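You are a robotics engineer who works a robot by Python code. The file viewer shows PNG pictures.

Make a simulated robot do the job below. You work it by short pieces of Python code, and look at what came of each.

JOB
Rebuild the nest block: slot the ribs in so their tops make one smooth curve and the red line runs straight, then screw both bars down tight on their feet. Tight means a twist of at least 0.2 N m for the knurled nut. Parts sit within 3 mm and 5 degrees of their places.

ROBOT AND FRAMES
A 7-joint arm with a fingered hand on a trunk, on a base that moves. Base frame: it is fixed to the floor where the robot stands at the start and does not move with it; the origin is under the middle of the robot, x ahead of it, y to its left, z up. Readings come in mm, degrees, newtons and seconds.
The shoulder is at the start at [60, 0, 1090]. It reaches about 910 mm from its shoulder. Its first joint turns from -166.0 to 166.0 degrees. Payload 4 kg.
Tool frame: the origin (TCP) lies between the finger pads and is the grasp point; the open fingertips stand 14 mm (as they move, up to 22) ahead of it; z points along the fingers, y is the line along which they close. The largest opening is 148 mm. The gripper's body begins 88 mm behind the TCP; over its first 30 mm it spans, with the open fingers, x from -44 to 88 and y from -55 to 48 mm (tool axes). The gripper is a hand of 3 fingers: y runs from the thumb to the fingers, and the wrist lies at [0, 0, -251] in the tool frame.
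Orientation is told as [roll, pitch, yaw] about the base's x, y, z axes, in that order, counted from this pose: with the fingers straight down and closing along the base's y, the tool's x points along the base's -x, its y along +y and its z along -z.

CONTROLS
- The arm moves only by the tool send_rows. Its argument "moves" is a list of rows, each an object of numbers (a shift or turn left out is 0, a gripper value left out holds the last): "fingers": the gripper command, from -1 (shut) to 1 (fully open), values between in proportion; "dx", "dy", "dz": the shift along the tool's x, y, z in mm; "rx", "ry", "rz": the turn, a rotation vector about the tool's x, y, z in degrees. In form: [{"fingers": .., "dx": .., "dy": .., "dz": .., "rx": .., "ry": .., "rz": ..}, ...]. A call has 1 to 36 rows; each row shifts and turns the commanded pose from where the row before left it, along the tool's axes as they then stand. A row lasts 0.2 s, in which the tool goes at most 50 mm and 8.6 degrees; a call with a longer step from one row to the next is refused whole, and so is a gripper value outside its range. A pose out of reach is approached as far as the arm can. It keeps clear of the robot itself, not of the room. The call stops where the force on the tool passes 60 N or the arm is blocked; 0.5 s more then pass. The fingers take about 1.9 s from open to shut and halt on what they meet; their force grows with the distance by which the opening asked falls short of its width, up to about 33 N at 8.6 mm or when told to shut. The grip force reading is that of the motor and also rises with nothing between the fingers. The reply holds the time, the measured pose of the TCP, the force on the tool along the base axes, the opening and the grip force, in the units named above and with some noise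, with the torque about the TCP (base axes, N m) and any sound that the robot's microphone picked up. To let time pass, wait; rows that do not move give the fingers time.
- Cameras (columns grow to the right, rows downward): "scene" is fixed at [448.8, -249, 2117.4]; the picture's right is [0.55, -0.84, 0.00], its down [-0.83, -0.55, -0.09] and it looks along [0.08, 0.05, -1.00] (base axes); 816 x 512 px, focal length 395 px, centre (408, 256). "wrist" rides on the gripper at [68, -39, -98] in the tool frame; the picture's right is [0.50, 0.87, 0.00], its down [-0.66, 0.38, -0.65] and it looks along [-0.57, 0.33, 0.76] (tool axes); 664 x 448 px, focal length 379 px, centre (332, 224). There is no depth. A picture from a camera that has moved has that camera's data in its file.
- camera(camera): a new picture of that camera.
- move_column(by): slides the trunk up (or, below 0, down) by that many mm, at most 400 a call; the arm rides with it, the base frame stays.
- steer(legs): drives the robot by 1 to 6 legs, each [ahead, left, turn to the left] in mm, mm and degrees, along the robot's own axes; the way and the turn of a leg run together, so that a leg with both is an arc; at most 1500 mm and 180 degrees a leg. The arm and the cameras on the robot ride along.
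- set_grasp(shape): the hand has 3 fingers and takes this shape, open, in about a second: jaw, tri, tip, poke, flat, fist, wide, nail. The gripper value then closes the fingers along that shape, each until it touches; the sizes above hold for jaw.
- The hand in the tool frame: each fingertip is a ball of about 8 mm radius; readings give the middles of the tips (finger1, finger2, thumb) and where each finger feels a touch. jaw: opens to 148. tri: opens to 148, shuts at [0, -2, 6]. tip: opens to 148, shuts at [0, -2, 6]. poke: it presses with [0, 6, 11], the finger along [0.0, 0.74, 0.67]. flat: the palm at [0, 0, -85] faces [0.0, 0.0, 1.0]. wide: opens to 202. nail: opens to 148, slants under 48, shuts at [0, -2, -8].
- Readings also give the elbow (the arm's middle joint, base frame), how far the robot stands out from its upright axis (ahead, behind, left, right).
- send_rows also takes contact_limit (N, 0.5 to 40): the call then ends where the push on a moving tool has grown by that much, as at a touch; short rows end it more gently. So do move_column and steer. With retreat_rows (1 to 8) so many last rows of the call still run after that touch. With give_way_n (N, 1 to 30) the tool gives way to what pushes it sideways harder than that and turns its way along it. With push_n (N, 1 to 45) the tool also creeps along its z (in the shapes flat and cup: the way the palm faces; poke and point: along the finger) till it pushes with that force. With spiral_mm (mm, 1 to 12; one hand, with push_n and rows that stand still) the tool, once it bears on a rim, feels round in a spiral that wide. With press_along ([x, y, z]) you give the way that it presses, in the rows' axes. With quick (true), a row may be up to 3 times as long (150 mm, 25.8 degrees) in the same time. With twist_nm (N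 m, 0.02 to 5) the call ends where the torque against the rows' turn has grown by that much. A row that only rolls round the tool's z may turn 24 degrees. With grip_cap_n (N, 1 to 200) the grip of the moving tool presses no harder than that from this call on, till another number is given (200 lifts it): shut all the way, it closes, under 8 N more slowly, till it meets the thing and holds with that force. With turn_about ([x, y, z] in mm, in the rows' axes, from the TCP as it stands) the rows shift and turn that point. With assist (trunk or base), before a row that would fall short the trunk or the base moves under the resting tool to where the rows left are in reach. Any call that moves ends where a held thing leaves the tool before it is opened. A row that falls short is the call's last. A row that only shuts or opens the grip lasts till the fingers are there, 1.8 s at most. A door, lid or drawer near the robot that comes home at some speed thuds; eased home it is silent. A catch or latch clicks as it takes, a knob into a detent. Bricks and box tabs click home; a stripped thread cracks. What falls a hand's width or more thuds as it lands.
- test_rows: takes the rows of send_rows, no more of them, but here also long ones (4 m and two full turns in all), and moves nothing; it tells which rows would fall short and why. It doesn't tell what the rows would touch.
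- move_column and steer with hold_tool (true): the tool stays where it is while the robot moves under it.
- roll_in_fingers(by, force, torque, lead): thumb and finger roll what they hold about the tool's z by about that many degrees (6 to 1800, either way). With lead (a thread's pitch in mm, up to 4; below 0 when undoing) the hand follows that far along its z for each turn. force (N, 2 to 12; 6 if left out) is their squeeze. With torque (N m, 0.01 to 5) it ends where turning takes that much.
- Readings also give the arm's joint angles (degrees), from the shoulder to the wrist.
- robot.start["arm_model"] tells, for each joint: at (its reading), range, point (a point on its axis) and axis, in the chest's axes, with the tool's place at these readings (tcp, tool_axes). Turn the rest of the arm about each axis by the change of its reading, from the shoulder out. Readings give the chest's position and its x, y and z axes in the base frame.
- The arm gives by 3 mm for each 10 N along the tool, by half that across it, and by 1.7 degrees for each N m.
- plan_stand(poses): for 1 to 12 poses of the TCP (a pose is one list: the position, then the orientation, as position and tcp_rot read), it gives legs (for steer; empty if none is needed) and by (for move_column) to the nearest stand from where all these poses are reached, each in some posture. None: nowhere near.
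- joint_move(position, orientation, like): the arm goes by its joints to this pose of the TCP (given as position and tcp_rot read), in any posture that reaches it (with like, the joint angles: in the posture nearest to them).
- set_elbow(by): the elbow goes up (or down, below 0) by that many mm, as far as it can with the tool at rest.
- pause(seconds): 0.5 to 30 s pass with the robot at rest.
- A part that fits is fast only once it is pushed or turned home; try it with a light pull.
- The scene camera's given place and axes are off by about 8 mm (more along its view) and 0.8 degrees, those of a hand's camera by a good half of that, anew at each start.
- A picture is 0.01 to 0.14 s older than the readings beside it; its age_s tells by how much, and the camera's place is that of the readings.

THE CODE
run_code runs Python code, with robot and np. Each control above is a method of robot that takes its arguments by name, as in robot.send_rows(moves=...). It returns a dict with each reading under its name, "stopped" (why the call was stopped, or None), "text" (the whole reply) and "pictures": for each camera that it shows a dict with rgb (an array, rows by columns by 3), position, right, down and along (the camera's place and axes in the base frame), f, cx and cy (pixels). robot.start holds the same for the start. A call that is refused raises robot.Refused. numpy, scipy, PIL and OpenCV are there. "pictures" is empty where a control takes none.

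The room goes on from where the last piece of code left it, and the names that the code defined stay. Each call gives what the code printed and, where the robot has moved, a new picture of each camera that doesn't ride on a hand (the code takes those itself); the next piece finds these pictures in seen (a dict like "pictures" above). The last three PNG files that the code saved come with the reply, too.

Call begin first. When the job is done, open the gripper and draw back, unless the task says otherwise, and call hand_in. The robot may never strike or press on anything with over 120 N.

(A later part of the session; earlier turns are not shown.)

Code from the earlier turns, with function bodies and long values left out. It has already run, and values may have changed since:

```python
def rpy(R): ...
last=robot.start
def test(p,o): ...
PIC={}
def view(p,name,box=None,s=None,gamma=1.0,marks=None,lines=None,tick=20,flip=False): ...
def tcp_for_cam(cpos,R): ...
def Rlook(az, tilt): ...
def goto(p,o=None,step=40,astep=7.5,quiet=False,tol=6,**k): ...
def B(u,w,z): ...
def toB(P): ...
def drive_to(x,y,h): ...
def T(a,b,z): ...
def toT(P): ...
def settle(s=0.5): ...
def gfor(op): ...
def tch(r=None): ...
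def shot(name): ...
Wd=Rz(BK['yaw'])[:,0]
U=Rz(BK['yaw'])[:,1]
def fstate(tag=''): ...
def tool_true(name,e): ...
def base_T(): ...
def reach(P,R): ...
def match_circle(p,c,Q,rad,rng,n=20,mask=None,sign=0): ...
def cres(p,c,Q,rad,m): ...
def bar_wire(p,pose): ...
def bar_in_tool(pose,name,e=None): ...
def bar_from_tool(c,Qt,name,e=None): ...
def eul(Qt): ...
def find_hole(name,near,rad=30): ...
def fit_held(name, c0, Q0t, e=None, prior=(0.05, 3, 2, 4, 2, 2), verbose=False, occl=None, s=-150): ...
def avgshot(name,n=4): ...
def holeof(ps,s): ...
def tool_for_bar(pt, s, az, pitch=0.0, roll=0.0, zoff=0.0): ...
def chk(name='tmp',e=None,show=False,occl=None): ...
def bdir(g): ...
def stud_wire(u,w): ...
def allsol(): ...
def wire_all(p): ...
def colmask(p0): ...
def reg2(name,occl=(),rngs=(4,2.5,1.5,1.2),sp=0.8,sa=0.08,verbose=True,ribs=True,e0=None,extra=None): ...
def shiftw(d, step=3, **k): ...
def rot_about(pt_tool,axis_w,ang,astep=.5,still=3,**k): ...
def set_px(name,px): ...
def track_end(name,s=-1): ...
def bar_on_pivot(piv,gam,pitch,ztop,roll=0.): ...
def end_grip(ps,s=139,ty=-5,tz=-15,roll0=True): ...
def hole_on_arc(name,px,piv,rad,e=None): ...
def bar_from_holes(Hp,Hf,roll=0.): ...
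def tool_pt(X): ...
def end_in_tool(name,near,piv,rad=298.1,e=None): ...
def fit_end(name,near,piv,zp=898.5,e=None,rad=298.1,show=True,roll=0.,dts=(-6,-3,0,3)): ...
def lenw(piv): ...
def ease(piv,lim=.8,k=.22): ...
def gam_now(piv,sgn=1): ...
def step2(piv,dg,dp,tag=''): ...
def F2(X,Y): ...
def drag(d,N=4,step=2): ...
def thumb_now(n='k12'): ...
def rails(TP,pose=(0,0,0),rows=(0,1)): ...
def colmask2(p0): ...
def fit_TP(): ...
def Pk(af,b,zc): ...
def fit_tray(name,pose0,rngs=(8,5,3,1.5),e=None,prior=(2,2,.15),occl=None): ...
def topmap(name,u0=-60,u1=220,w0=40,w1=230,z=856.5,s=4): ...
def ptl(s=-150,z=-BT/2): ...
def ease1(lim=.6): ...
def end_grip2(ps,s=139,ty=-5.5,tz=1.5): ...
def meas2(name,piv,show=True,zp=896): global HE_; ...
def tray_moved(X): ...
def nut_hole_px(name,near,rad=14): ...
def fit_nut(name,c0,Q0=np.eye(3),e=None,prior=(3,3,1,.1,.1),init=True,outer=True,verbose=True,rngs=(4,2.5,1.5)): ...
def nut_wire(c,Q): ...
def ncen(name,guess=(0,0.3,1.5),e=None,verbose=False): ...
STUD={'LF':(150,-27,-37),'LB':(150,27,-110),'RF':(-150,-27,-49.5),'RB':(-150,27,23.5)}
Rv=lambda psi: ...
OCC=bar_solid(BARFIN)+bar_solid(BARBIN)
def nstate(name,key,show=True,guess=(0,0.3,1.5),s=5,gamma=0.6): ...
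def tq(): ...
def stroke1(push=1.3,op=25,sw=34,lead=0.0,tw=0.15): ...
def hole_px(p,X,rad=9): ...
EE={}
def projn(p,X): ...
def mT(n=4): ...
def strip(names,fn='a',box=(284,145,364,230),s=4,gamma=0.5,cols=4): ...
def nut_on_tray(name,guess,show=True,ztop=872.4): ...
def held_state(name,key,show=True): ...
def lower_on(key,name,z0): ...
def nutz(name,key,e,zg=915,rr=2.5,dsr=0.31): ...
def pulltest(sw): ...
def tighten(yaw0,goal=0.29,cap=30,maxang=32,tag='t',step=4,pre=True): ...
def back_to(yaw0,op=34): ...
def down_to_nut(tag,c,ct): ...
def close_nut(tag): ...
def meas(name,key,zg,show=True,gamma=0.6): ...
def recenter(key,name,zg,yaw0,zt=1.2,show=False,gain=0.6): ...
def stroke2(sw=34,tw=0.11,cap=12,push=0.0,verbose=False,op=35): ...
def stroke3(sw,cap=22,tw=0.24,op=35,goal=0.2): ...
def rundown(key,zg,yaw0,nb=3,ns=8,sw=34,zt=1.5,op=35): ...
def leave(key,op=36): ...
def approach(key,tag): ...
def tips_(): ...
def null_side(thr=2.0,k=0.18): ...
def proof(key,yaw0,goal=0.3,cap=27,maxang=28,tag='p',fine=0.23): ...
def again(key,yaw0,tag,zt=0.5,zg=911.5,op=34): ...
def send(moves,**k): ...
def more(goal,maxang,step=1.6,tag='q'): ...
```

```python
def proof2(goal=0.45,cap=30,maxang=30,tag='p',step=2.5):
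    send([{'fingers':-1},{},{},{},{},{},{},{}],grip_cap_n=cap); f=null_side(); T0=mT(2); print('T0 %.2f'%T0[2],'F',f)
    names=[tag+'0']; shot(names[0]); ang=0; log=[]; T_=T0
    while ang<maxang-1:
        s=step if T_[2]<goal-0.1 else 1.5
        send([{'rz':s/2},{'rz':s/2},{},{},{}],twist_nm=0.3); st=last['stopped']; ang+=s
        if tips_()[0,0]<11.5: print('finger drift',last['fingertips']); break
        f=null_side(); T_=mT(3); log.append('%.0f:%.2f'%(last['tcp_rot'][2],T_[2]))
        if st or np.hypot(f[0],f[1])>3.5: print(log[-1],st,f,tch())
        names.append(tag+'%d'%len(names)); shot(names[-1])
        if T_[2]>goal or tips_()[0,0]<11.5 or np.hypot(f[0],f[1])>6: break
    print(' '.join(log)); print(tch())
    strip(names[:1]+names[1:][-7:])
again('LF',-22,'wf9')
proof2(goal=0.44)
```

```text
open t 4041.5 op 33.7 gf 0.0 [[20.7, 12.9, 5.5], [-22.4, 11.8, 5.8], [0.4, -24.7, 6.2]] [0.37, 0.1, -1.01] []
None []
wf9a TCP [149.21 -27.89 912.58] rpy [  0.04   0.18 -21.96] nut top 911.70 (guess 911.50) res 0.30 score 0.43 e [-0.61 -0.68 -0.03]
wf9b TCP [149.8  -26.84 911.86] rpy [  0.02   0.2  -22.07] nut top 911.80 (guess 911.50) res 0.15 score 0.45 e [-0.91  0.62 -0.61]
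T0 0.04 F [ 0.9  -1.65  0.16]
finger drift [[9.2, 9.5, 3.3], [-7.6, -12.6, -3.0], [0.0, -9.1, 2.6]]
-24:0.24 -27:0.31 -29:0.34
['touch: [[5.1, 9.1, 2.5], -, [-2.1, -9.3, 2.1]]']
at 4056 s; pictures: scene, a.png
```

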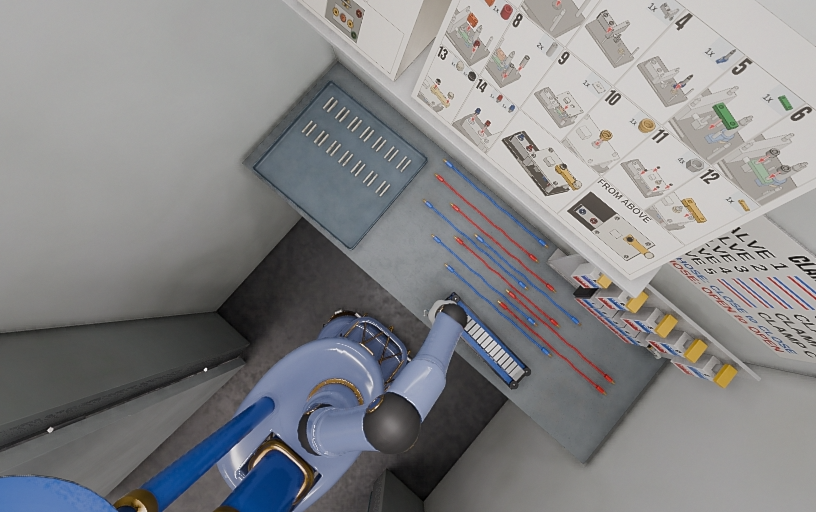

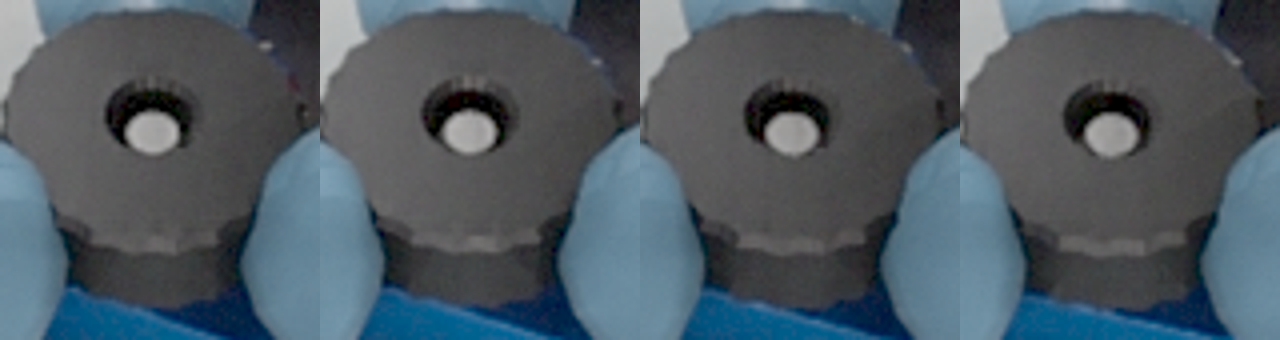

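```python
print(last['text'])
shot('wf10'); view(PIC['wf10'],'a',box=(130,90,530,400),s=3,flip=True,gamma=0.7)
```

```text
t: 4056.4
position: [443.7, -372.5, 910.1]
tcp_rot: [-0.5, 0.9, -31.0]
force: [-23.6, -1.0, 0.6]
mean force: [-17.7, -1.55, 0.18]
torque: [0.05, 0.03, 0.06]
opening: 17.3
gripper_force: 30.1
shape: tip
fingertips: [[9.2, 9.5, 3.3], [-7.6, -12.6, -3.0], [0.0, -9.1, 2.6]]
touch: [[5.1, 9.1, 2.5], -, [-2.1, -9.3, 2.1]]
joint angles: [22.4, 30.5, 15.0, 118.5, -14.3, 33.6, -63.7]
elbow: [246.6, -347.1, 1415.3]
joints allow a turn about the tool's z of: [300.0, -150.0]
trunk travel left (down, up): [-576.0, 14.0]
robot x, y, heading: [6.3, -247.2, -7.6]
stands out: [503.0, 329.0, 308.0, 320.0]
chest position: [7.8, -247.1, 1141.0]
chest axes: [[0.9915, -0.1298, 0.0019], [0.1298, 0.9915, 0.0005], [-0.0019, -0.0002, 1.0]]
at 4056 s; pictures: a.png
```

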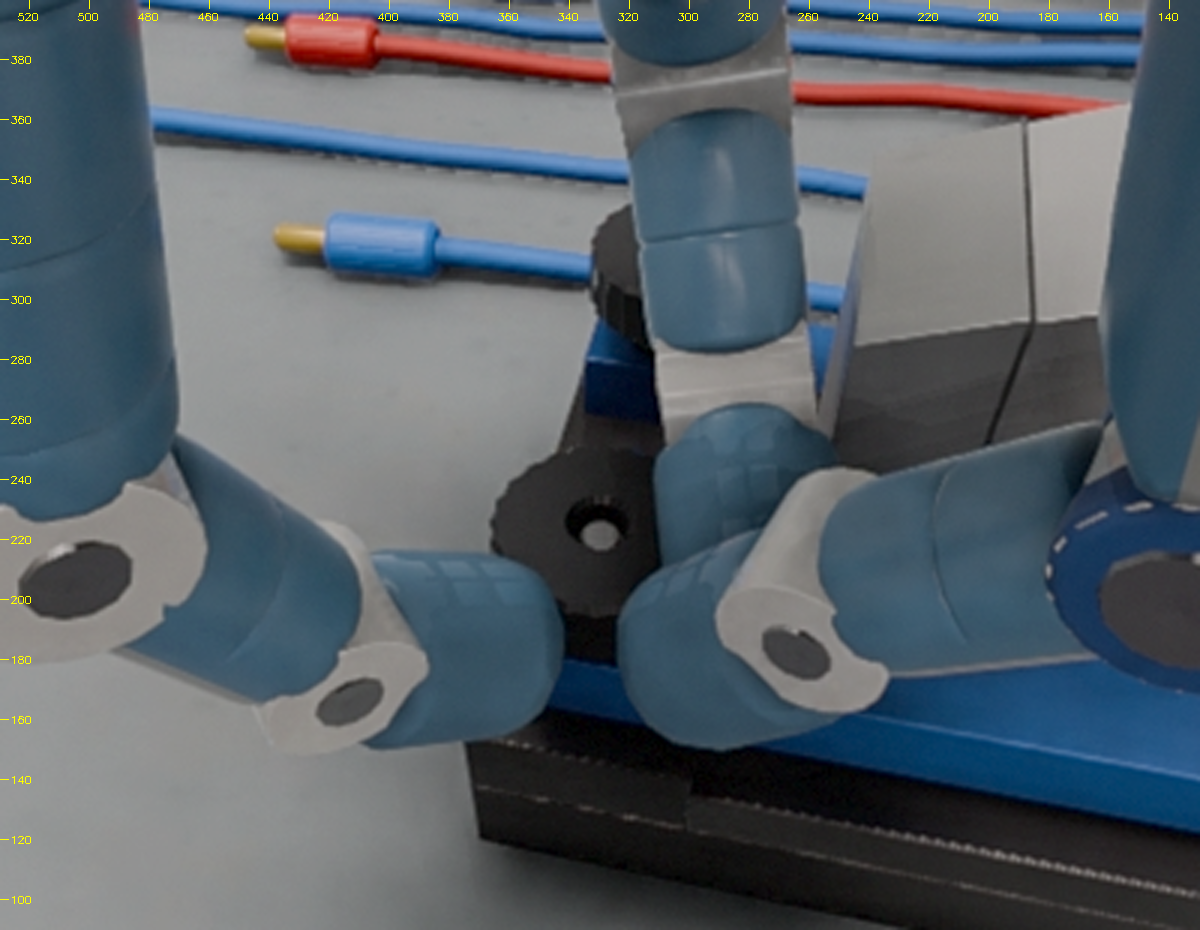

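```python
send([{'fingers':gfor(34),'dz':-1.5},{'dz':-1.5},{'dz':-1.5},{'dz':-1.5},{'dz':-1.5},{},{},{},{},{}]); fstate('open'); print(last['position'],last['tcp_rot'],last['stopped'])
if tch(): 
    send([{'dz':-2},{'dz':-2},{},{},{}]); fstate('up')
shot('wf11'); view(PIC['wf11'],'a',box=(130,90,530,400),s=3,flip=True,gamma=0.7)
```

```text
open t 4058.5 op 33.4 gf 0.0 [[21.7, 13.2, 6.4], [-20.5, 12.0, 6.0], [0.8, -24.7, 5.7]] [-0.05, -0.04, -0.07] []
[454.1, -371.4, 918.0] [-0.2, 0.1, -31.0] None
at 4059 s; pictures: scene, a.png
```

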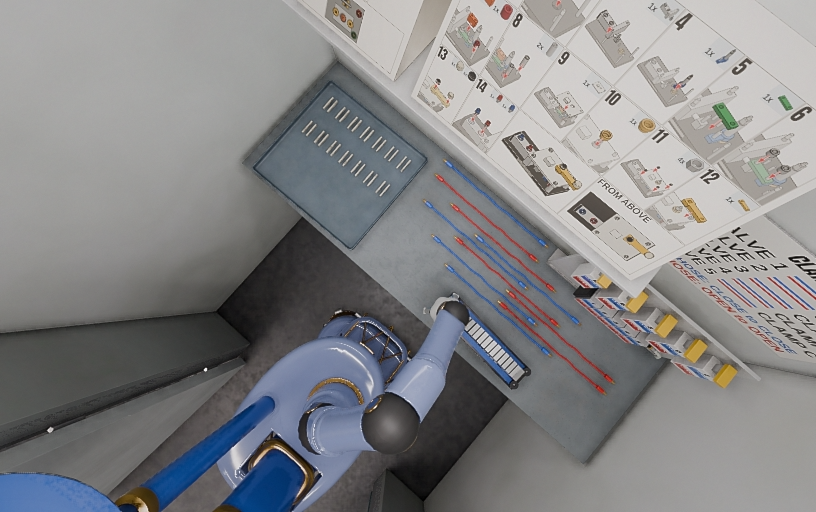

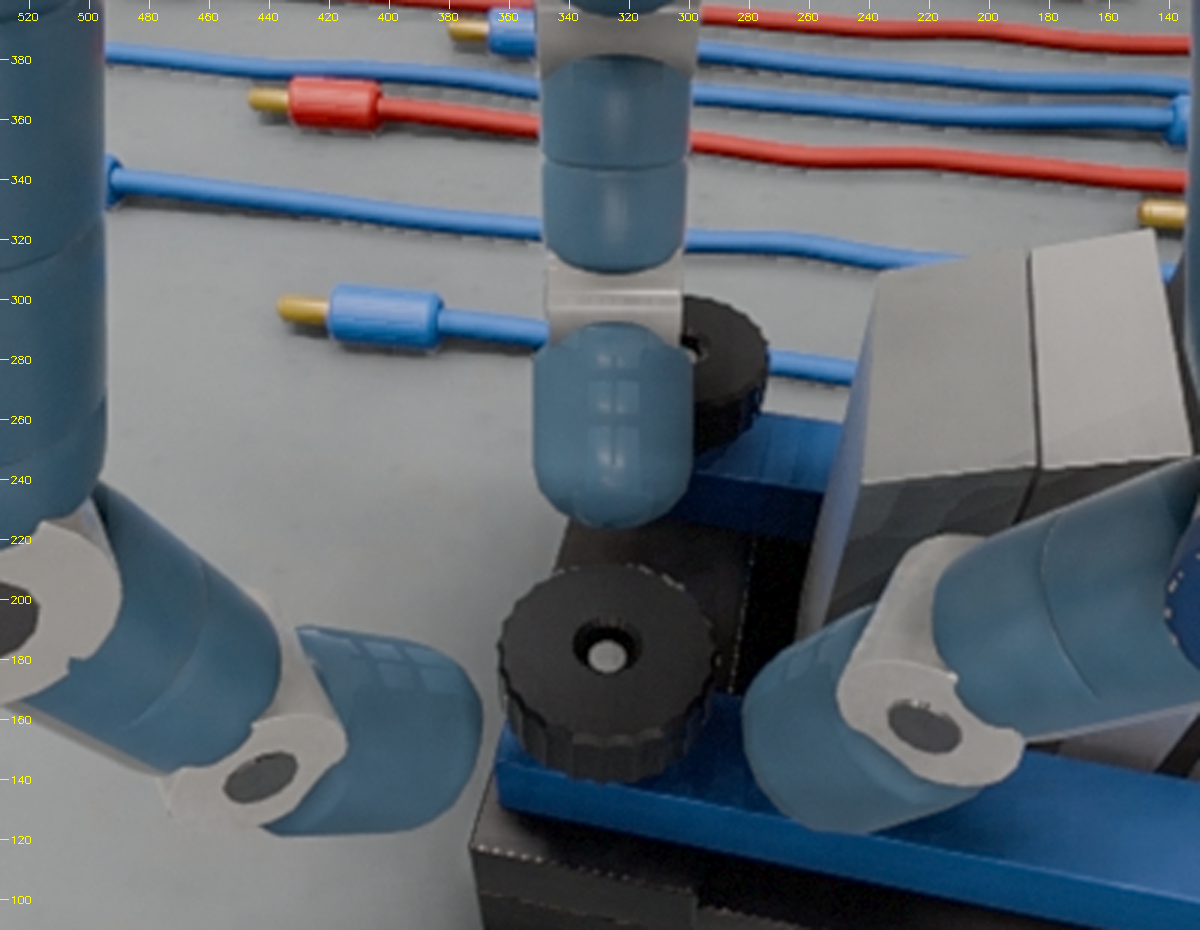

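```python
send([{'rz':3},{'rz':3},{},{}],contact_limit=3)
send([{'dz':-5}]*6,contact_limit=4); assert not last['stopped']
send([{'dz':-20}]*4+[{}])
approach('LB','xb')
send([{'rz':-4.5}]*4+[{},{}],contact_limit=3); print(last['stopped'])
recenter('LB','xb3',911.5,-92,zt=0.6,gain=0.7)
recenter('LB','xb4',911.5,-92,zt=0.6,gain=0.6)
meas('xb5','LB',911.5,show=False)
proof2(goal=0.33,cap=29,maxang=31)
```

```text
t 4065.4 pos [507.8, -382.6, 1033.4] rot [-0.3, 0.2, -110.1] F [0.4, 0.8, -0.9] T [0.01, 0.03, 0.01] open 33.5 gf 0.0 stop None
t 4066.4 pos [506.8, -384.2, 1002.4] rot [0.1, -0.2, -110.0] F [0.7, -0.3, 1.3] T [0.01, -0.01, -0.02] open 33.5 gf 0.0 stop None
[ 149.8    26.29 1003.36]
[149.45  27.27 966.22]
[149.66  26.77 929.06]
None
 t 4076.1 op 33.5 gf 0.1 [[21.7, 13.2, 6.4], [-21.6, 12.8, 5.8], [0.8, -24.7, 5.7]] [-0.11, -0.33, 0.05] []
None
xb3 TCP [149.97  27.69 914.24] rpy [  0.12  -0.3  -92.05] nut top 911.70 (guess 911.50) res 0.30 score 0.77 e [-0.16  0.72  0.4 ]
xb4 TCP [150.04  27.62 912.21] rpy [  0.13  -0.31 -92.02] nut top 911.50 (guess 911.50) res 0.30 score 0.65 e [ 1.11 -0.41  0.46]
xb5 TCP [149.99  27.61 912.19] rpy [  0.14  -0.31 -92.03] nut top 911.50 (guess 911.50) res 0.30 score 0.66 e [ 1.09 -0.44  0.43]
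T0 0.11 F [-0.72 -0.16  0.18]
-94:0.21 -96:0.29 -98:0.28 -100:0.27 -101:0.26 -102:0.20 -105:0.24 -107:0.24 -108:0.24 -110:0.26 -111:0.27 -112:0.23 -114:0.24 -115:0.22 -118:0.25 -120:0.20 -122:0.20
['touch: [[10.2, 6.9, 6.0], [-10.4, 6.7, 4.6], [0.4, -12.7, 6.0]]']
at 4130 s; pictures: scene, a.png
```

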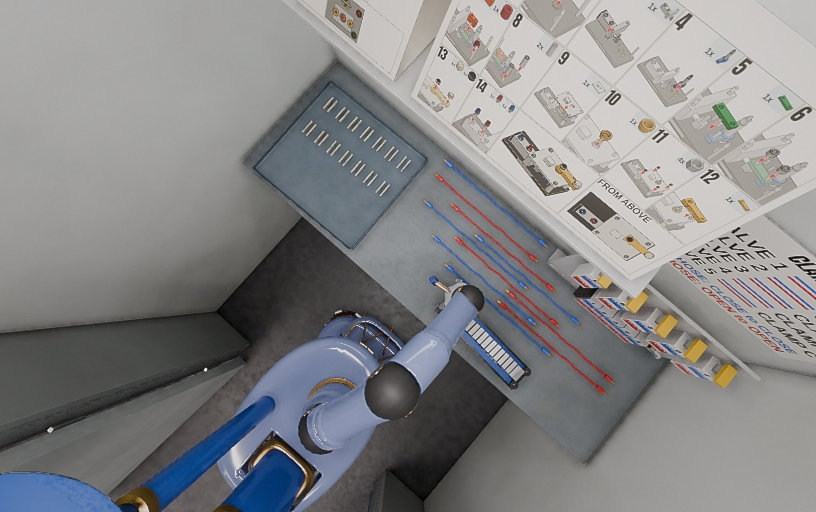

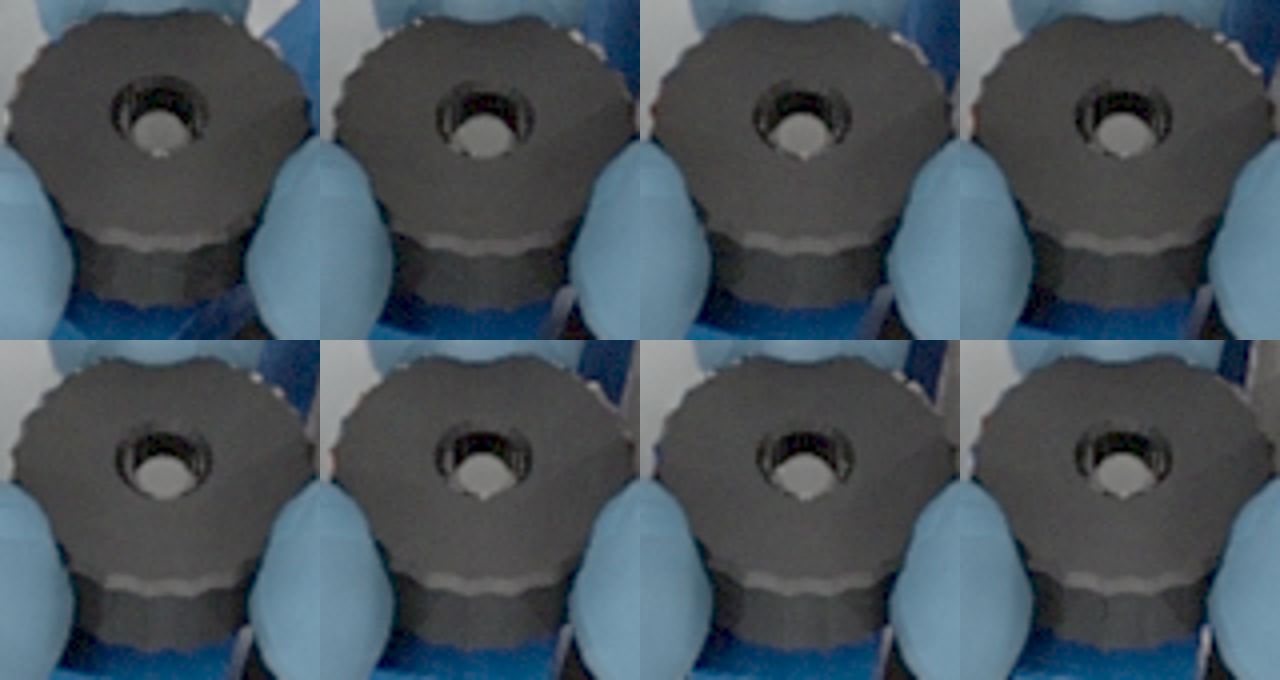

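```python
again('LB',-92,'xb6',zt=0.7)
proof2(goal=0.36,cap=28,maxang=31,step=3.0)
```

```text
open t 4133.2 op 34.3 gf 0.2 [[21.9, 12.7, 5.7], [-21.2, 11.4, 6.0], [-0.3, -25.5, 7.1]] [0.26, 0.37, -1.04] []
None []
xb6a TCP [149.44  27.08 911.42] rpy [  0.1   -0.17 -91.98] nut top 911.70 (guess 911.50) res 0.15 score 0.62 e [-0.45 -0.63  1.95]
xb6b TCP [148.93  28.01 913.05] rpy [  0.13  -0.22 -92.  ] nut top 911.60 (guess 911.50) res 0.15 score 0.72 e [0.01 0.16 0.51]
T0 0.07 F [-0.92 -0.28  0.02]
-98:0.10 None [ 1.71 -3.33  0.49] ['touch: [[12.3, 5.6, 4.6], [-8.5, 3.9, 5.2], [1.3, -15.1, 6.0]]']
-95:0.18 -98:0.10 -101:-0.08 -104:-0.10 -107:-0.00 -110:0.06 -112:0.12 -115:0.24 -118:0.22 -122:0.23
['touch: [[13.3, 7.9, 3.9], [-9.6, 6.5, 5.2], [0.2, -12.1, 4.6]]']
at 4189 s; pictures: scene, a.png
```

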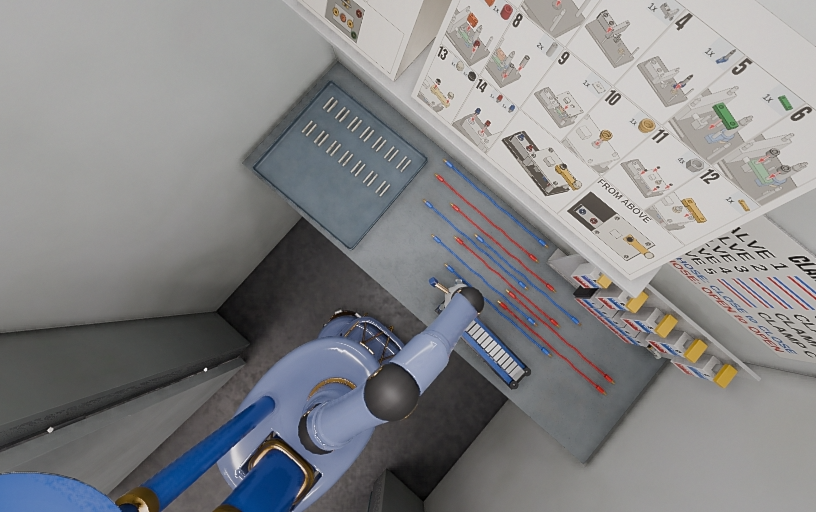

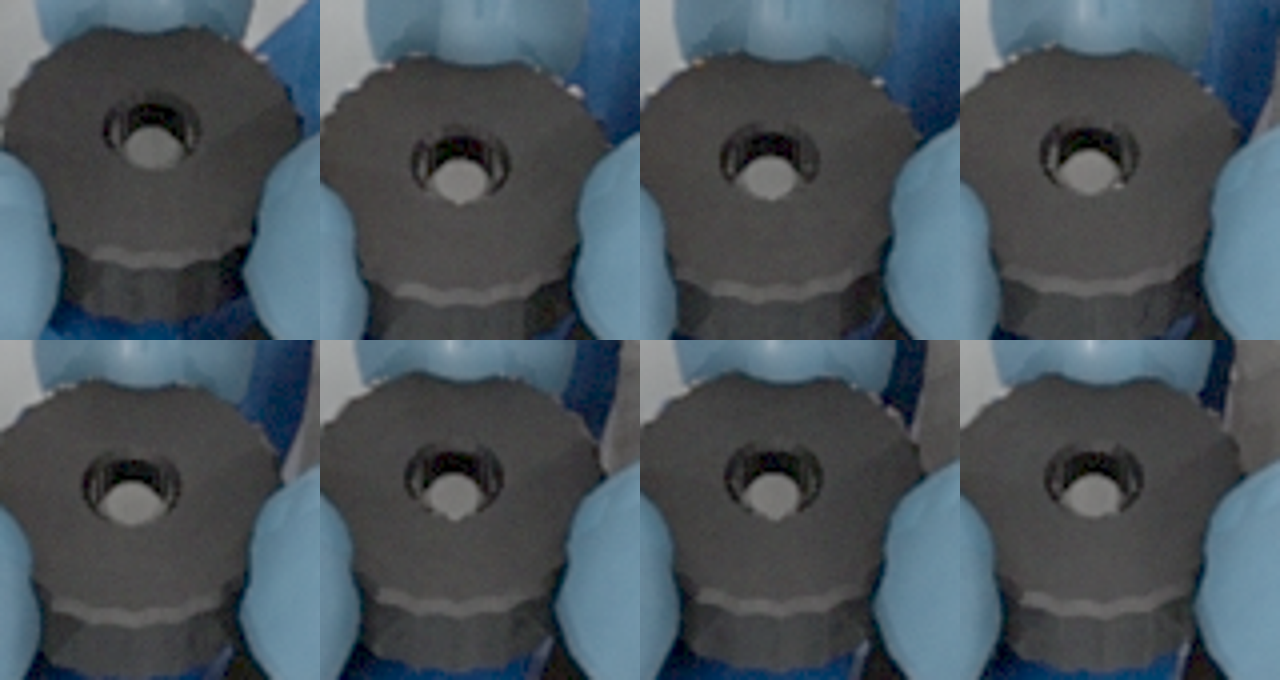

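```python
def release(op=34,up=0.0):
    send([{'rz':-2},{}])
    send([{'fingers':gfor(op),'dz':-up/3},{'dz':-up/3},{'dz':-up/3},{},{},{},{}]); 
    if tch(): fstate('open, touching')
def centre(key,yaw0,tag,ztcp,tol=0.6,n=6):
    u,w,_=STUD[key]
    dy=(last['tcp_rot'][2]-yaw0+180)%360-180; k=max(1,int(abs(dy)/5))
    if abs(dy)>1: send([{'rz':dy/k}]*k+[{},{}],contact_limit=3)
    if last['stopped']: print(last['stopped'])
    for i in range(n):
        shot(tag); e,m=reg2(tag,occl=OCC,rngs=(7,4,2.5,1.5,1.2),verbose=False); EE[tag]=e
        Pt,Rt=tool_true(tag,e); b=toB(Pt); z=nutz(tag,key,e,ztcp-0.7)[0]
        d=(u-b[0])*U+(w-b[1])*Wd+np.array([0,0,ztcp-b[2]])
        ok=abs(z-(ztcp-0.7))<1.0
        if ok and np.hypot(d[0],d[1])<tol and abs(d[2])<0.7: break
        assert np.linalg.norm(d)<9
        dt=Rt.T@d*(0.55 if np.linalg.norm(d)<2.5 else 0.8)
        send([{'dx':dt[0],'dy':dt[1],'dz':dt[2]},{},{}])
    print('centred',i,b,'nut top %.2f'%z,'yaw %.1f'%rpy(Rt)[2],tch())
release(up=1.5)
centre('LB',-92,'xb7',912.3)
proof2(goal=0.36,cap=28,maxang=31,step=3.0)
```

```text
centred 5 [149.93  26.89 912.54] nut top 911.60 yaw -91.9 []
T0 0.04 F [ 0.39 -0.48  0.12]
-95:0.12 -97:0.26 -99:0.32 -100:0.35 -102:0.34 -104:0.27 -105:0.24 -108:0.23 -111:0.28 -112:0.32 -114:0.29 -116:0.24 -118:0.25 -122:0.33
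['touch: [-, [-11.6, 1.6, 0.8], [0.8, -10.8, 3.0]]']
at 4238 s; pictures: scene, a.png
```

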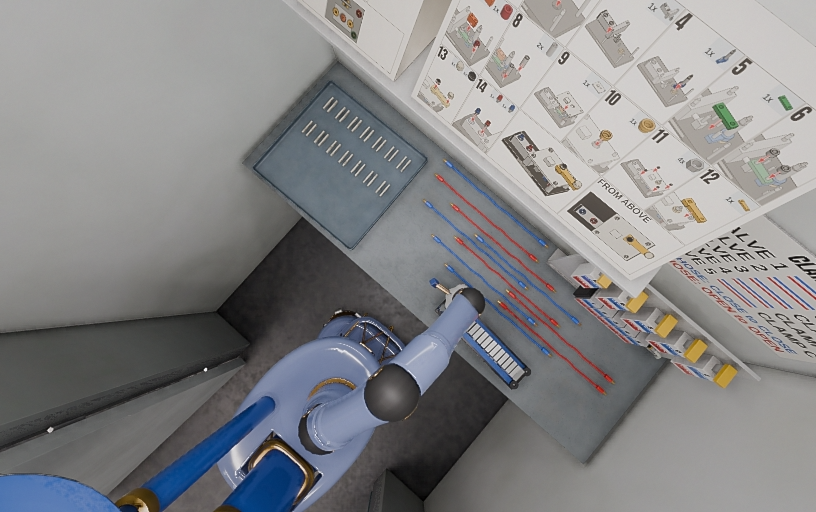

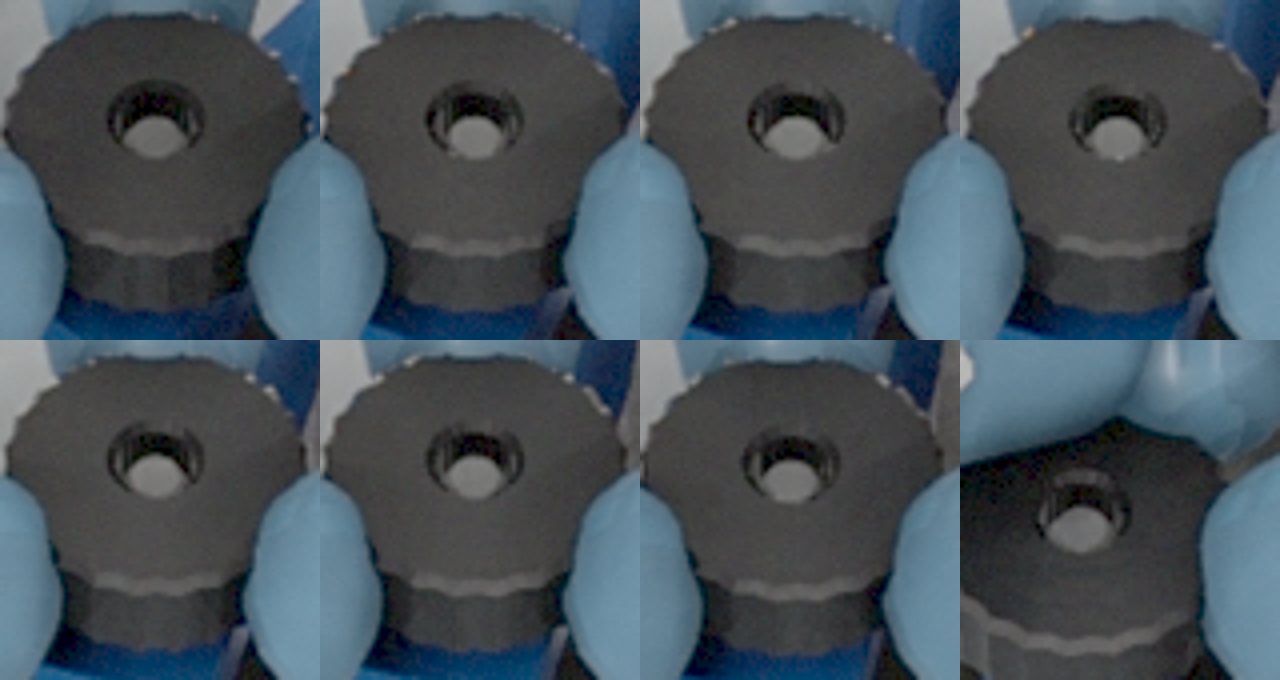

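```python
print(last['position'],last['force'],last['fingertips'],tch())
send([{'dz':-2},{'fingers':gfor(34),'dz':-2},{'dz':-2},{'dz':-2},{'dz':-1},{},{},{},{},{}]); fstate('open'); print(last['position'],last['tcp_rot'],last['stopped'])
if tch(): 
    send([{'dz':-2},{'dz':-2},{},{},{}]); fstate('up')
shot('xb8'); view(PIC['xb8'],'a',box=(130,60,530,400),s=3,flip=True,gamma=0.7)
```

```text
[504.3, -388.9, 912.4] [-8.8, -7.4, 0.7] [[-7.8, 9.7, -6.0], [-11.9, 0.2, 3.3], [-1.0, -16.2, 4.1]] ['touch: [-, [-11.6, 1.6, 0.8], [0.8, -10.8, 3.0]]']
open t 4241.0 op 34.9 gf 0.1 [[22.1, 11.2, 5.7], [-21.7, 12.0, 4.8], [0.0, -24.6, 5.1]] [0.01, -0.21, 0.18] []
[507.0, -385.3, 918.9] [0.4, 0.1, -122.0] None
at 4241 s; pictures: scene, a.png
```

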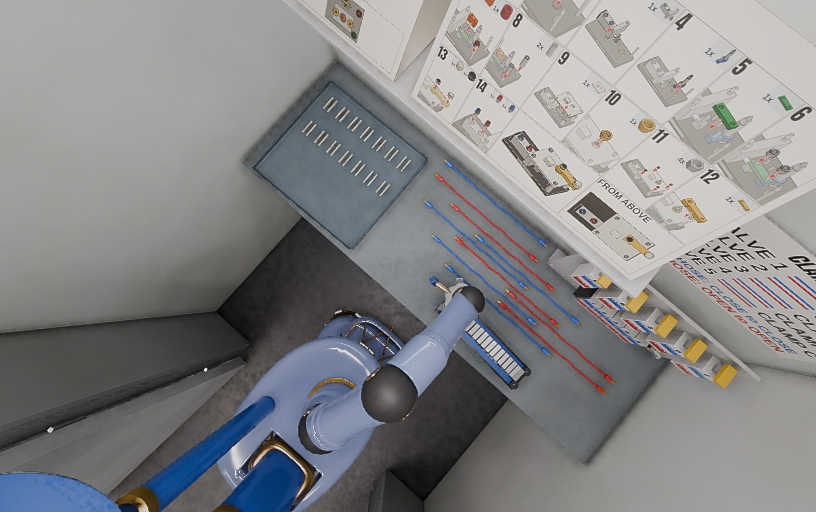

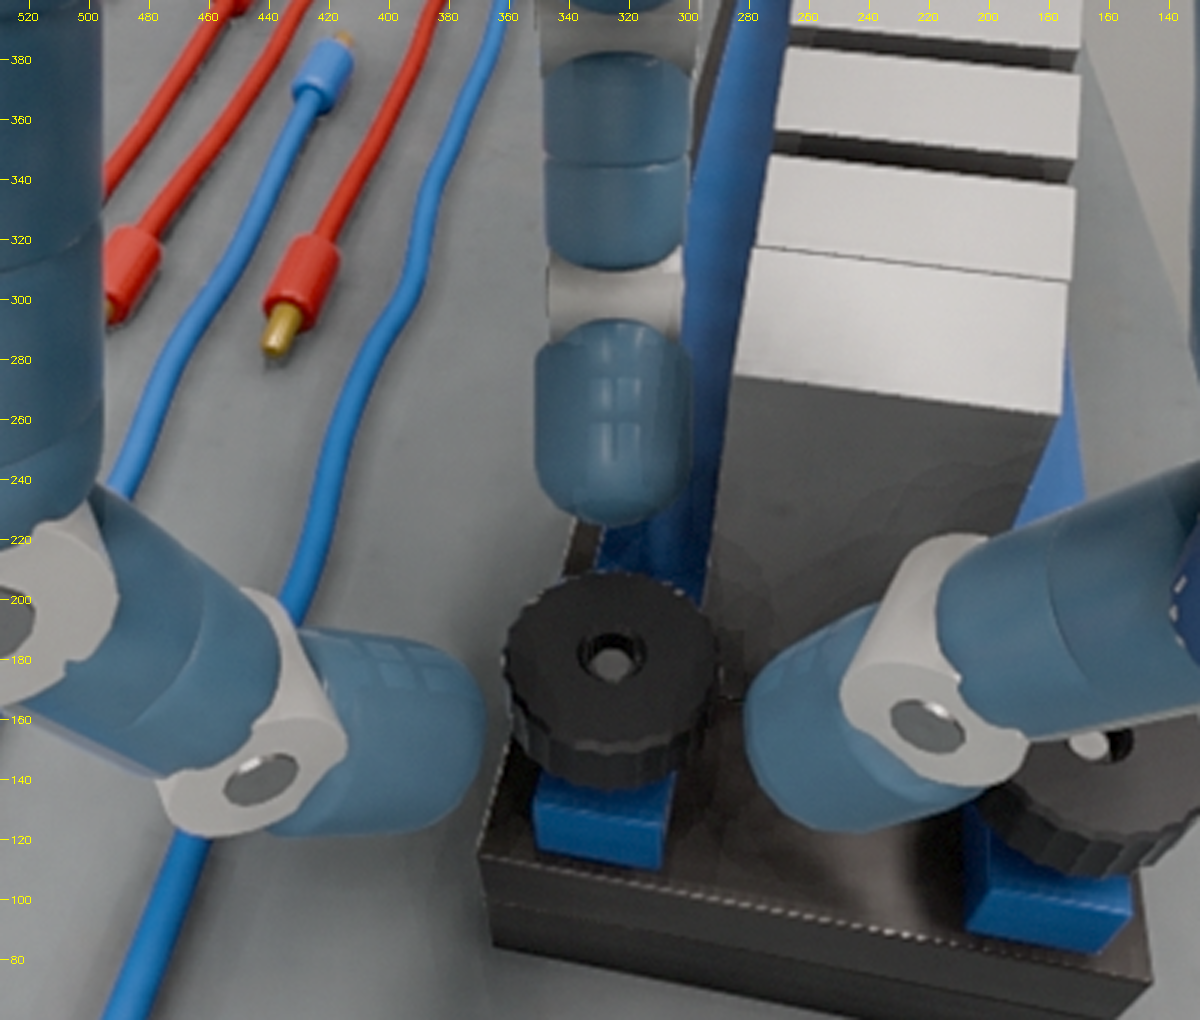

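```python
send([{'rz':-4}]*3+[{},{}],contact_limit=3)
send([{'dz':-5}]*6,contact_limit=4); assert not last['stopped']
send([{'dz':-20}]*5+[{}])
send([{'fingers':1},{}],grip_cap_n=200); fstate()
goto(T(480,-250,1080),Rv(-50))
drive_to(*T(20,-60,0)[:2],-7.8); print(base_T())
def plan(target,az,tilt,dist):
    R=Rlook(az,tilt); al=R@np.array([-0.566,0.327,0.757]); c=target-al*dist
    P=tcp_for_cam(c,R)
    tips=[toB(P+R@np.array(t)) for t in [(71,41,14),(-71,41,14),(0,-82,14)]]
    print('cam',toB(c),'tcp',toB(P),'tips',np.round(tips).tolist(),'wrist',toT(P-251*R[:,2]),'reach',reach(P,R))
    return P,R
P,R=plan(B(-125,-35,893),-13,82,205); print(test(P,R))
P,R=plan(B(0,-35,893),-13,82,205); print(test(P,R))
P,R=plan(B(125,-35,893),-13,82,205); print(test(P,R))
```

```text
t 4247.3 op 147.4 gf 0.1 [[71.3, 41.2, 6.5], [-70.7, 41.2, 5.9], [0.0, -82.5, 5.2]] [0.09, -0.07, 0.03] []
t 4249.4 pos [439.9, -311.7, 1079.0] rot [-0.4, 0.1, -49.9] F [0.2, 0.5, 0.2] T [0.01, 0.03, 0.02] open 147.4 gf 0.1 stop None
base [14.1, -62.0, -7.7] None  tcp [445.8, -128.0, 1078.6]
[ 22.38 -59.51   0.  ]
cam [-125.14 -238.04  921.5 ] tcp [-125.3  -114.51  899.4 ] tips [[-54.0, -136.0, 862.0], [-125.0, -44.0, 943.0], [-196.0, -136.0, 862.0]] wrist [ 223.1  -556.95 1088.25] reach 521.2469143136033
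every row is in reach
fingertips at the last pose, as now bent (base frame): [[297.0, -544.0, 868.0], [371.0, -634.0, 949.0], [265.0, -682.0, 868.0]]
cam [  -0.14 -238.04  921.5 ] tcp [  -0.3  -114.51  899.4 ] tips [[71.0, -136.0, 862.0], [-0.0, -44.0, 943.0], [-71.0, -136.0, 862.0]] wrist [ 234.49 -432.47 1088.25] reach 407.76120226605013
every row is in reach
fingertips at the last pose, as now bent (base frame): [[325.0, -422.0, 869.0], [399.0, -512.0, 950.0], [293.0, -561.0, 869.0]]
cam [ 124.86 -238.04  921.5 ] tcp [ 124.7  -114.51  899.4 ] tips [[196.0, -136.0, 862.0], [125.0, -44.0, 943.0], [54.0, -136.0, 862.0]] wrist [ 245.88 -307.99 1088.25] reach 303.4634252516379
every row is in reach
fingertips at the last pose, as now bent (base frame): [[353.0, -301.0, 869.0], [427.0, -391.0, 950.0], [321.0, -439.0, 869.0]]
at 4252 s; pictures: scene
```

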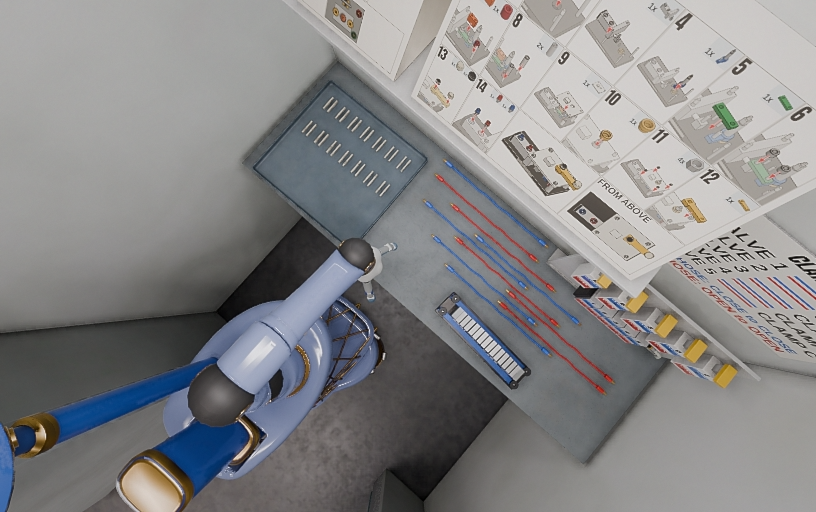

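```python
P,R=plan(B(-125,-35,893),-13,82,205)
goto(P+np.array([0,0,180])-50*Wd,R)
goto(P-50*Wd,R,step=25)
goto(P-5*Wd,R,step=10,contact_limit=4); settle(0.8); fstate()
shot('sr'); e,m=reg2('sr',occl=OCC,rngs=(7,4,2.5,1.5,1.2)); EE['sr']=e
view(PIC['sr'],'a',box=(0,0,664,448),s=2,flip=True,gamma=0.7)
view(PIC['sr'],'b',box=(240,180,420,290),s=7,flip=True,gamma=0.55)
```

```text
cam [-125.14 -238.04  921.5 ] tcp [-125.3  -114.51  899.4 ] tips [[-54.0, -136.0, 862.0], [-125.0, -44.0, 943.0], [-196.0, -136.0, 862.0]] wrist [ 223.1  -556.95 1088.25] reach 521.2469143136033
t 4254.7 pos [256.6, -608.4, 1079.7] rot [24.0, -34.7, -50.6] F [1.0, 0.2, 0.5] T [0.03, 0.02, -0.01] open 147.4 gf 0.1 stop None
t 4256.7 pos [258.4, -609.6, 900.1] rot [23.4, -34.7, -50.2] F [0.8, 0.0, 0.8] T [-0.05, 0.01, 0.01] open 147.4 gf 0.0 stop None
t 4258.8 pos [301.6, -617.4, 900.1] rot [23.4, -34.9, -50.7] F [0.0, 0.4, 0.7] T [0.0, -0.01, 0.01] open 147.4 gf 0.1 stop None
 t 4259.6 op 147.4 gf 0.0 [[71.3, 41.2, 6.5], [-70.7, 41.2, 5.9], [0.0, -82.5, 5.2]] [-0.06, 0.05, 0.29] []
reg 122 539 med 0.11 [ 0.45 -0.22  1.33 -0.   -0.05 -0.01] sd [0.39 0.31 0.3  0.06 0.07 0.07]
at 4260 s; pictures: scene, a.png, b.png
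```

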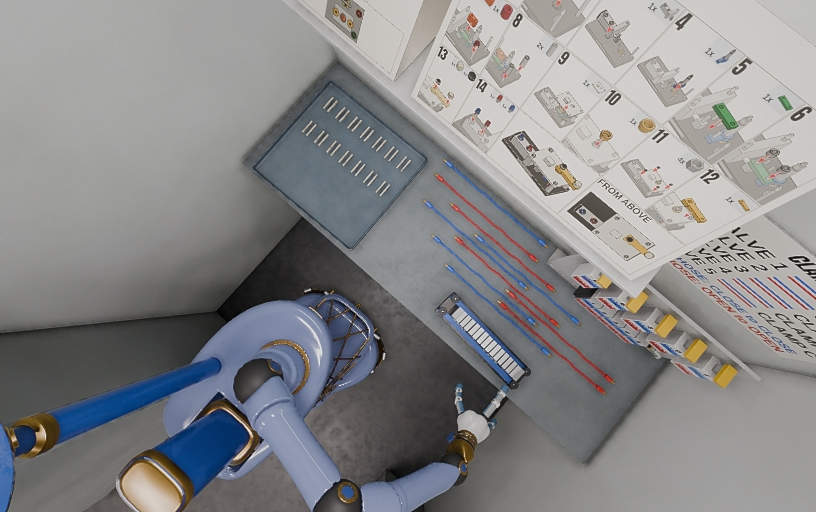

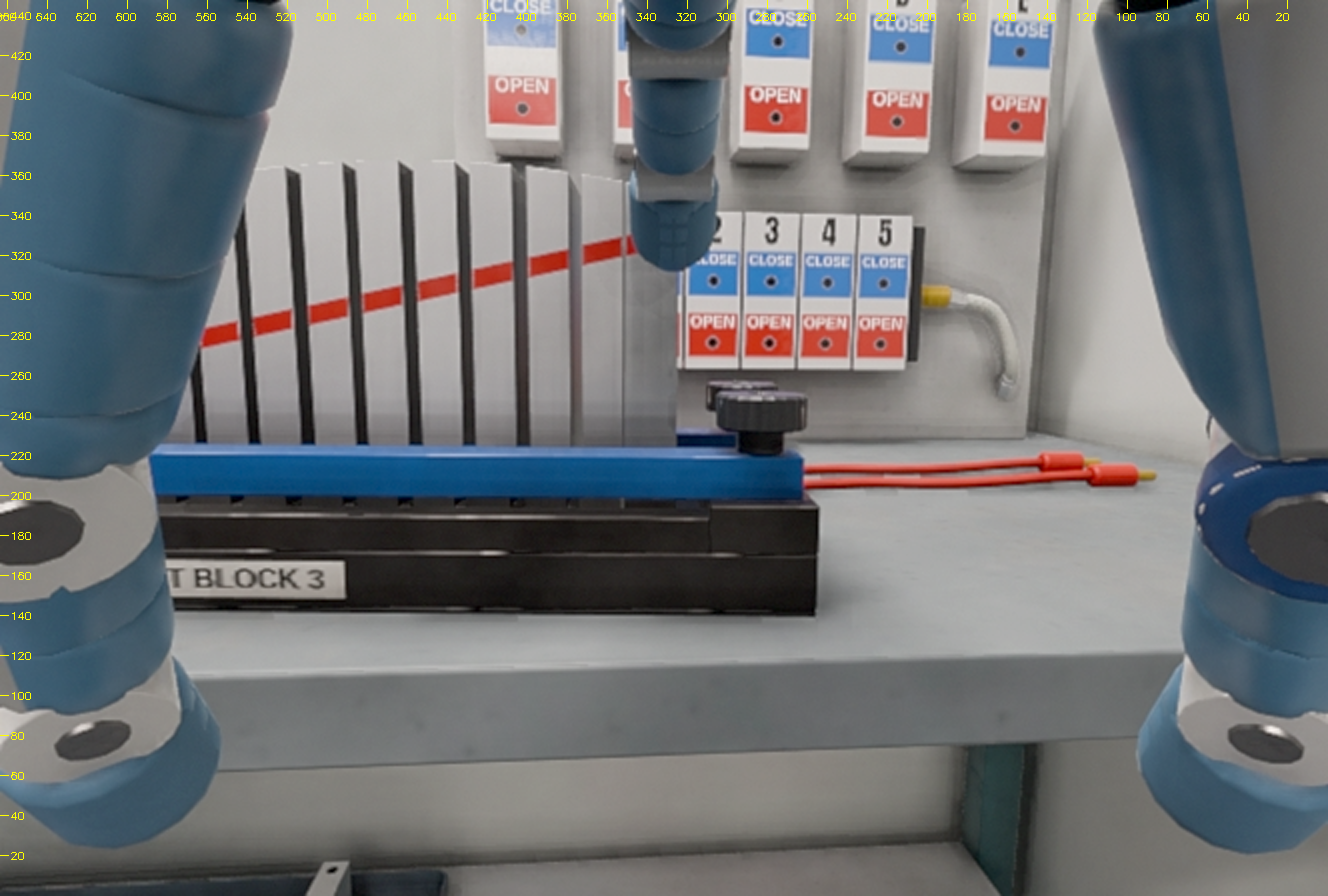

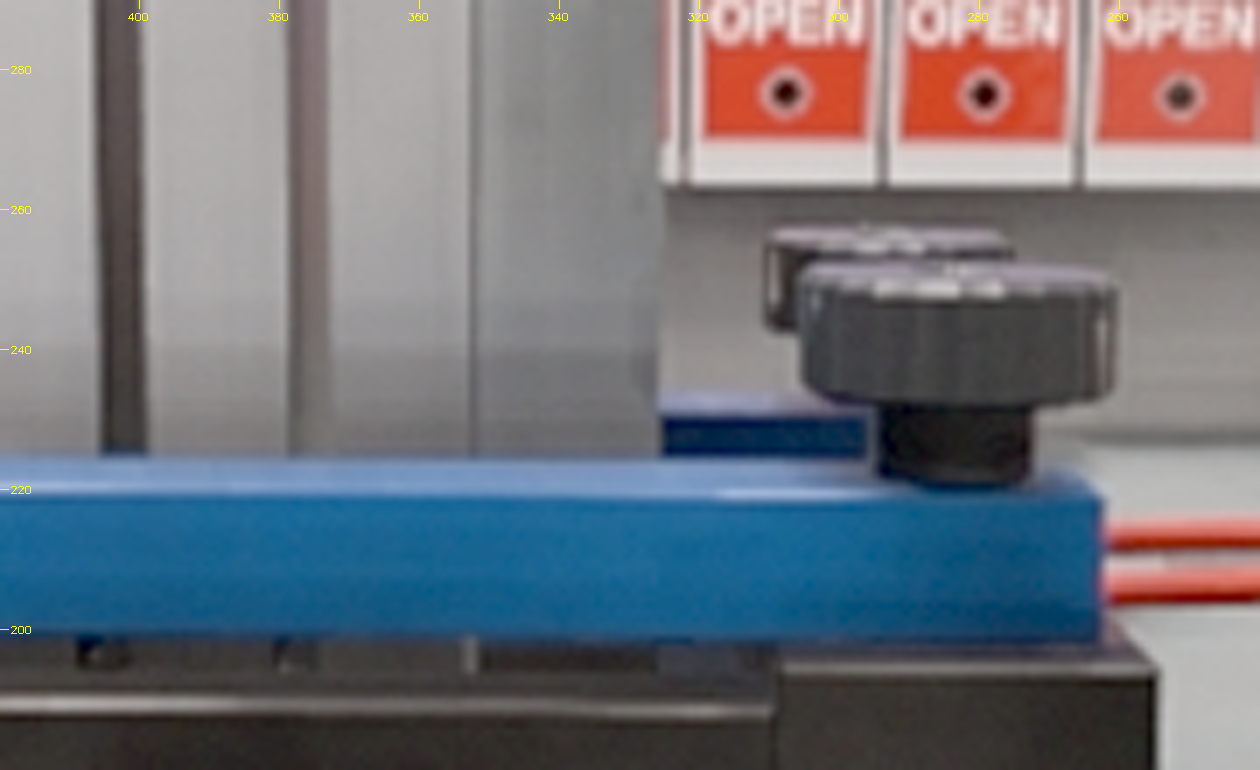

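```python
P,R=plan(B(0,-35,893),-13,82,210)
goto(P,R,step=20); settle(0.8); shot('sm'); e,m=reg2('sm',occl=OCC,rngs=(7,4,2.5,1.5,1.2)); EE['sm']=e
P,R=plan(B(125,-35,893),-13,82,210)
goto(P,R,step=20); settle(0.8); shot('sl'); e,m=reg2('sl',occl=OCC,rngs=(7,4,2.5,1.5,1.2)); EE['sl']=e
view(PIC['sm'],'a',box=(0,0,664,448),s=2,flip=True,gamma=0.7)
view(PIC['sl'],'b',box=(244,180,424,290),s=7,flip=True,gamma=0.55)
```

```text
cam [  -0.14 -243.    922.19] tcp [  -0.31 -119.46  900.09] tips [[71.0, -141.0, 863.0], [-0.0, -49.0, 944.0], [-71.0, -141.0, 863.0]] wrist [ 229.56 -432.02 1088.95] reach 405.16512717832944
t 4261.4 pos [332.4, -493.6, 901.0] rot [23.7, -35.0, -50.5] F [0.0, -0.5, -0.2] T [0.0, 0.0, 0.02] open 147.4 gf 0.0 stop None
reg 238 1041 med 0.10 [ 0.56 -1.07  1.52  0.06 -0.06 -0.04] sd [0.16 0.28 0.28 0.05 0.07 0.06]
cam [ 124.86 -243.    922.19] tcp [ 124.69 -119.46  900.09] tips [[196.0, -141.0, 863.0], [125.0, -49.0, 944.0], [54.0, -141.0, 863.0]] wrist [ 240.95 -307.54 1088.95] reach 300.1994416166862
t 4264.0 pos [357.0, -374.0, 898.2] rot [23.7, -34.7, -50.5] F [0.6, -0.9, -0.6] T [-0.04, -0.01, -0.02] open 147.4 gf 0.2 stop None
reg 130 545 med 0.13 [ 0.27 -0.94  1.6   0.   -0.05 -0.02] sd [0.41 0.33 0.31 0.07 0.07 0.07]
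at 4265 s; pictures: scene, a.png, b.png
```

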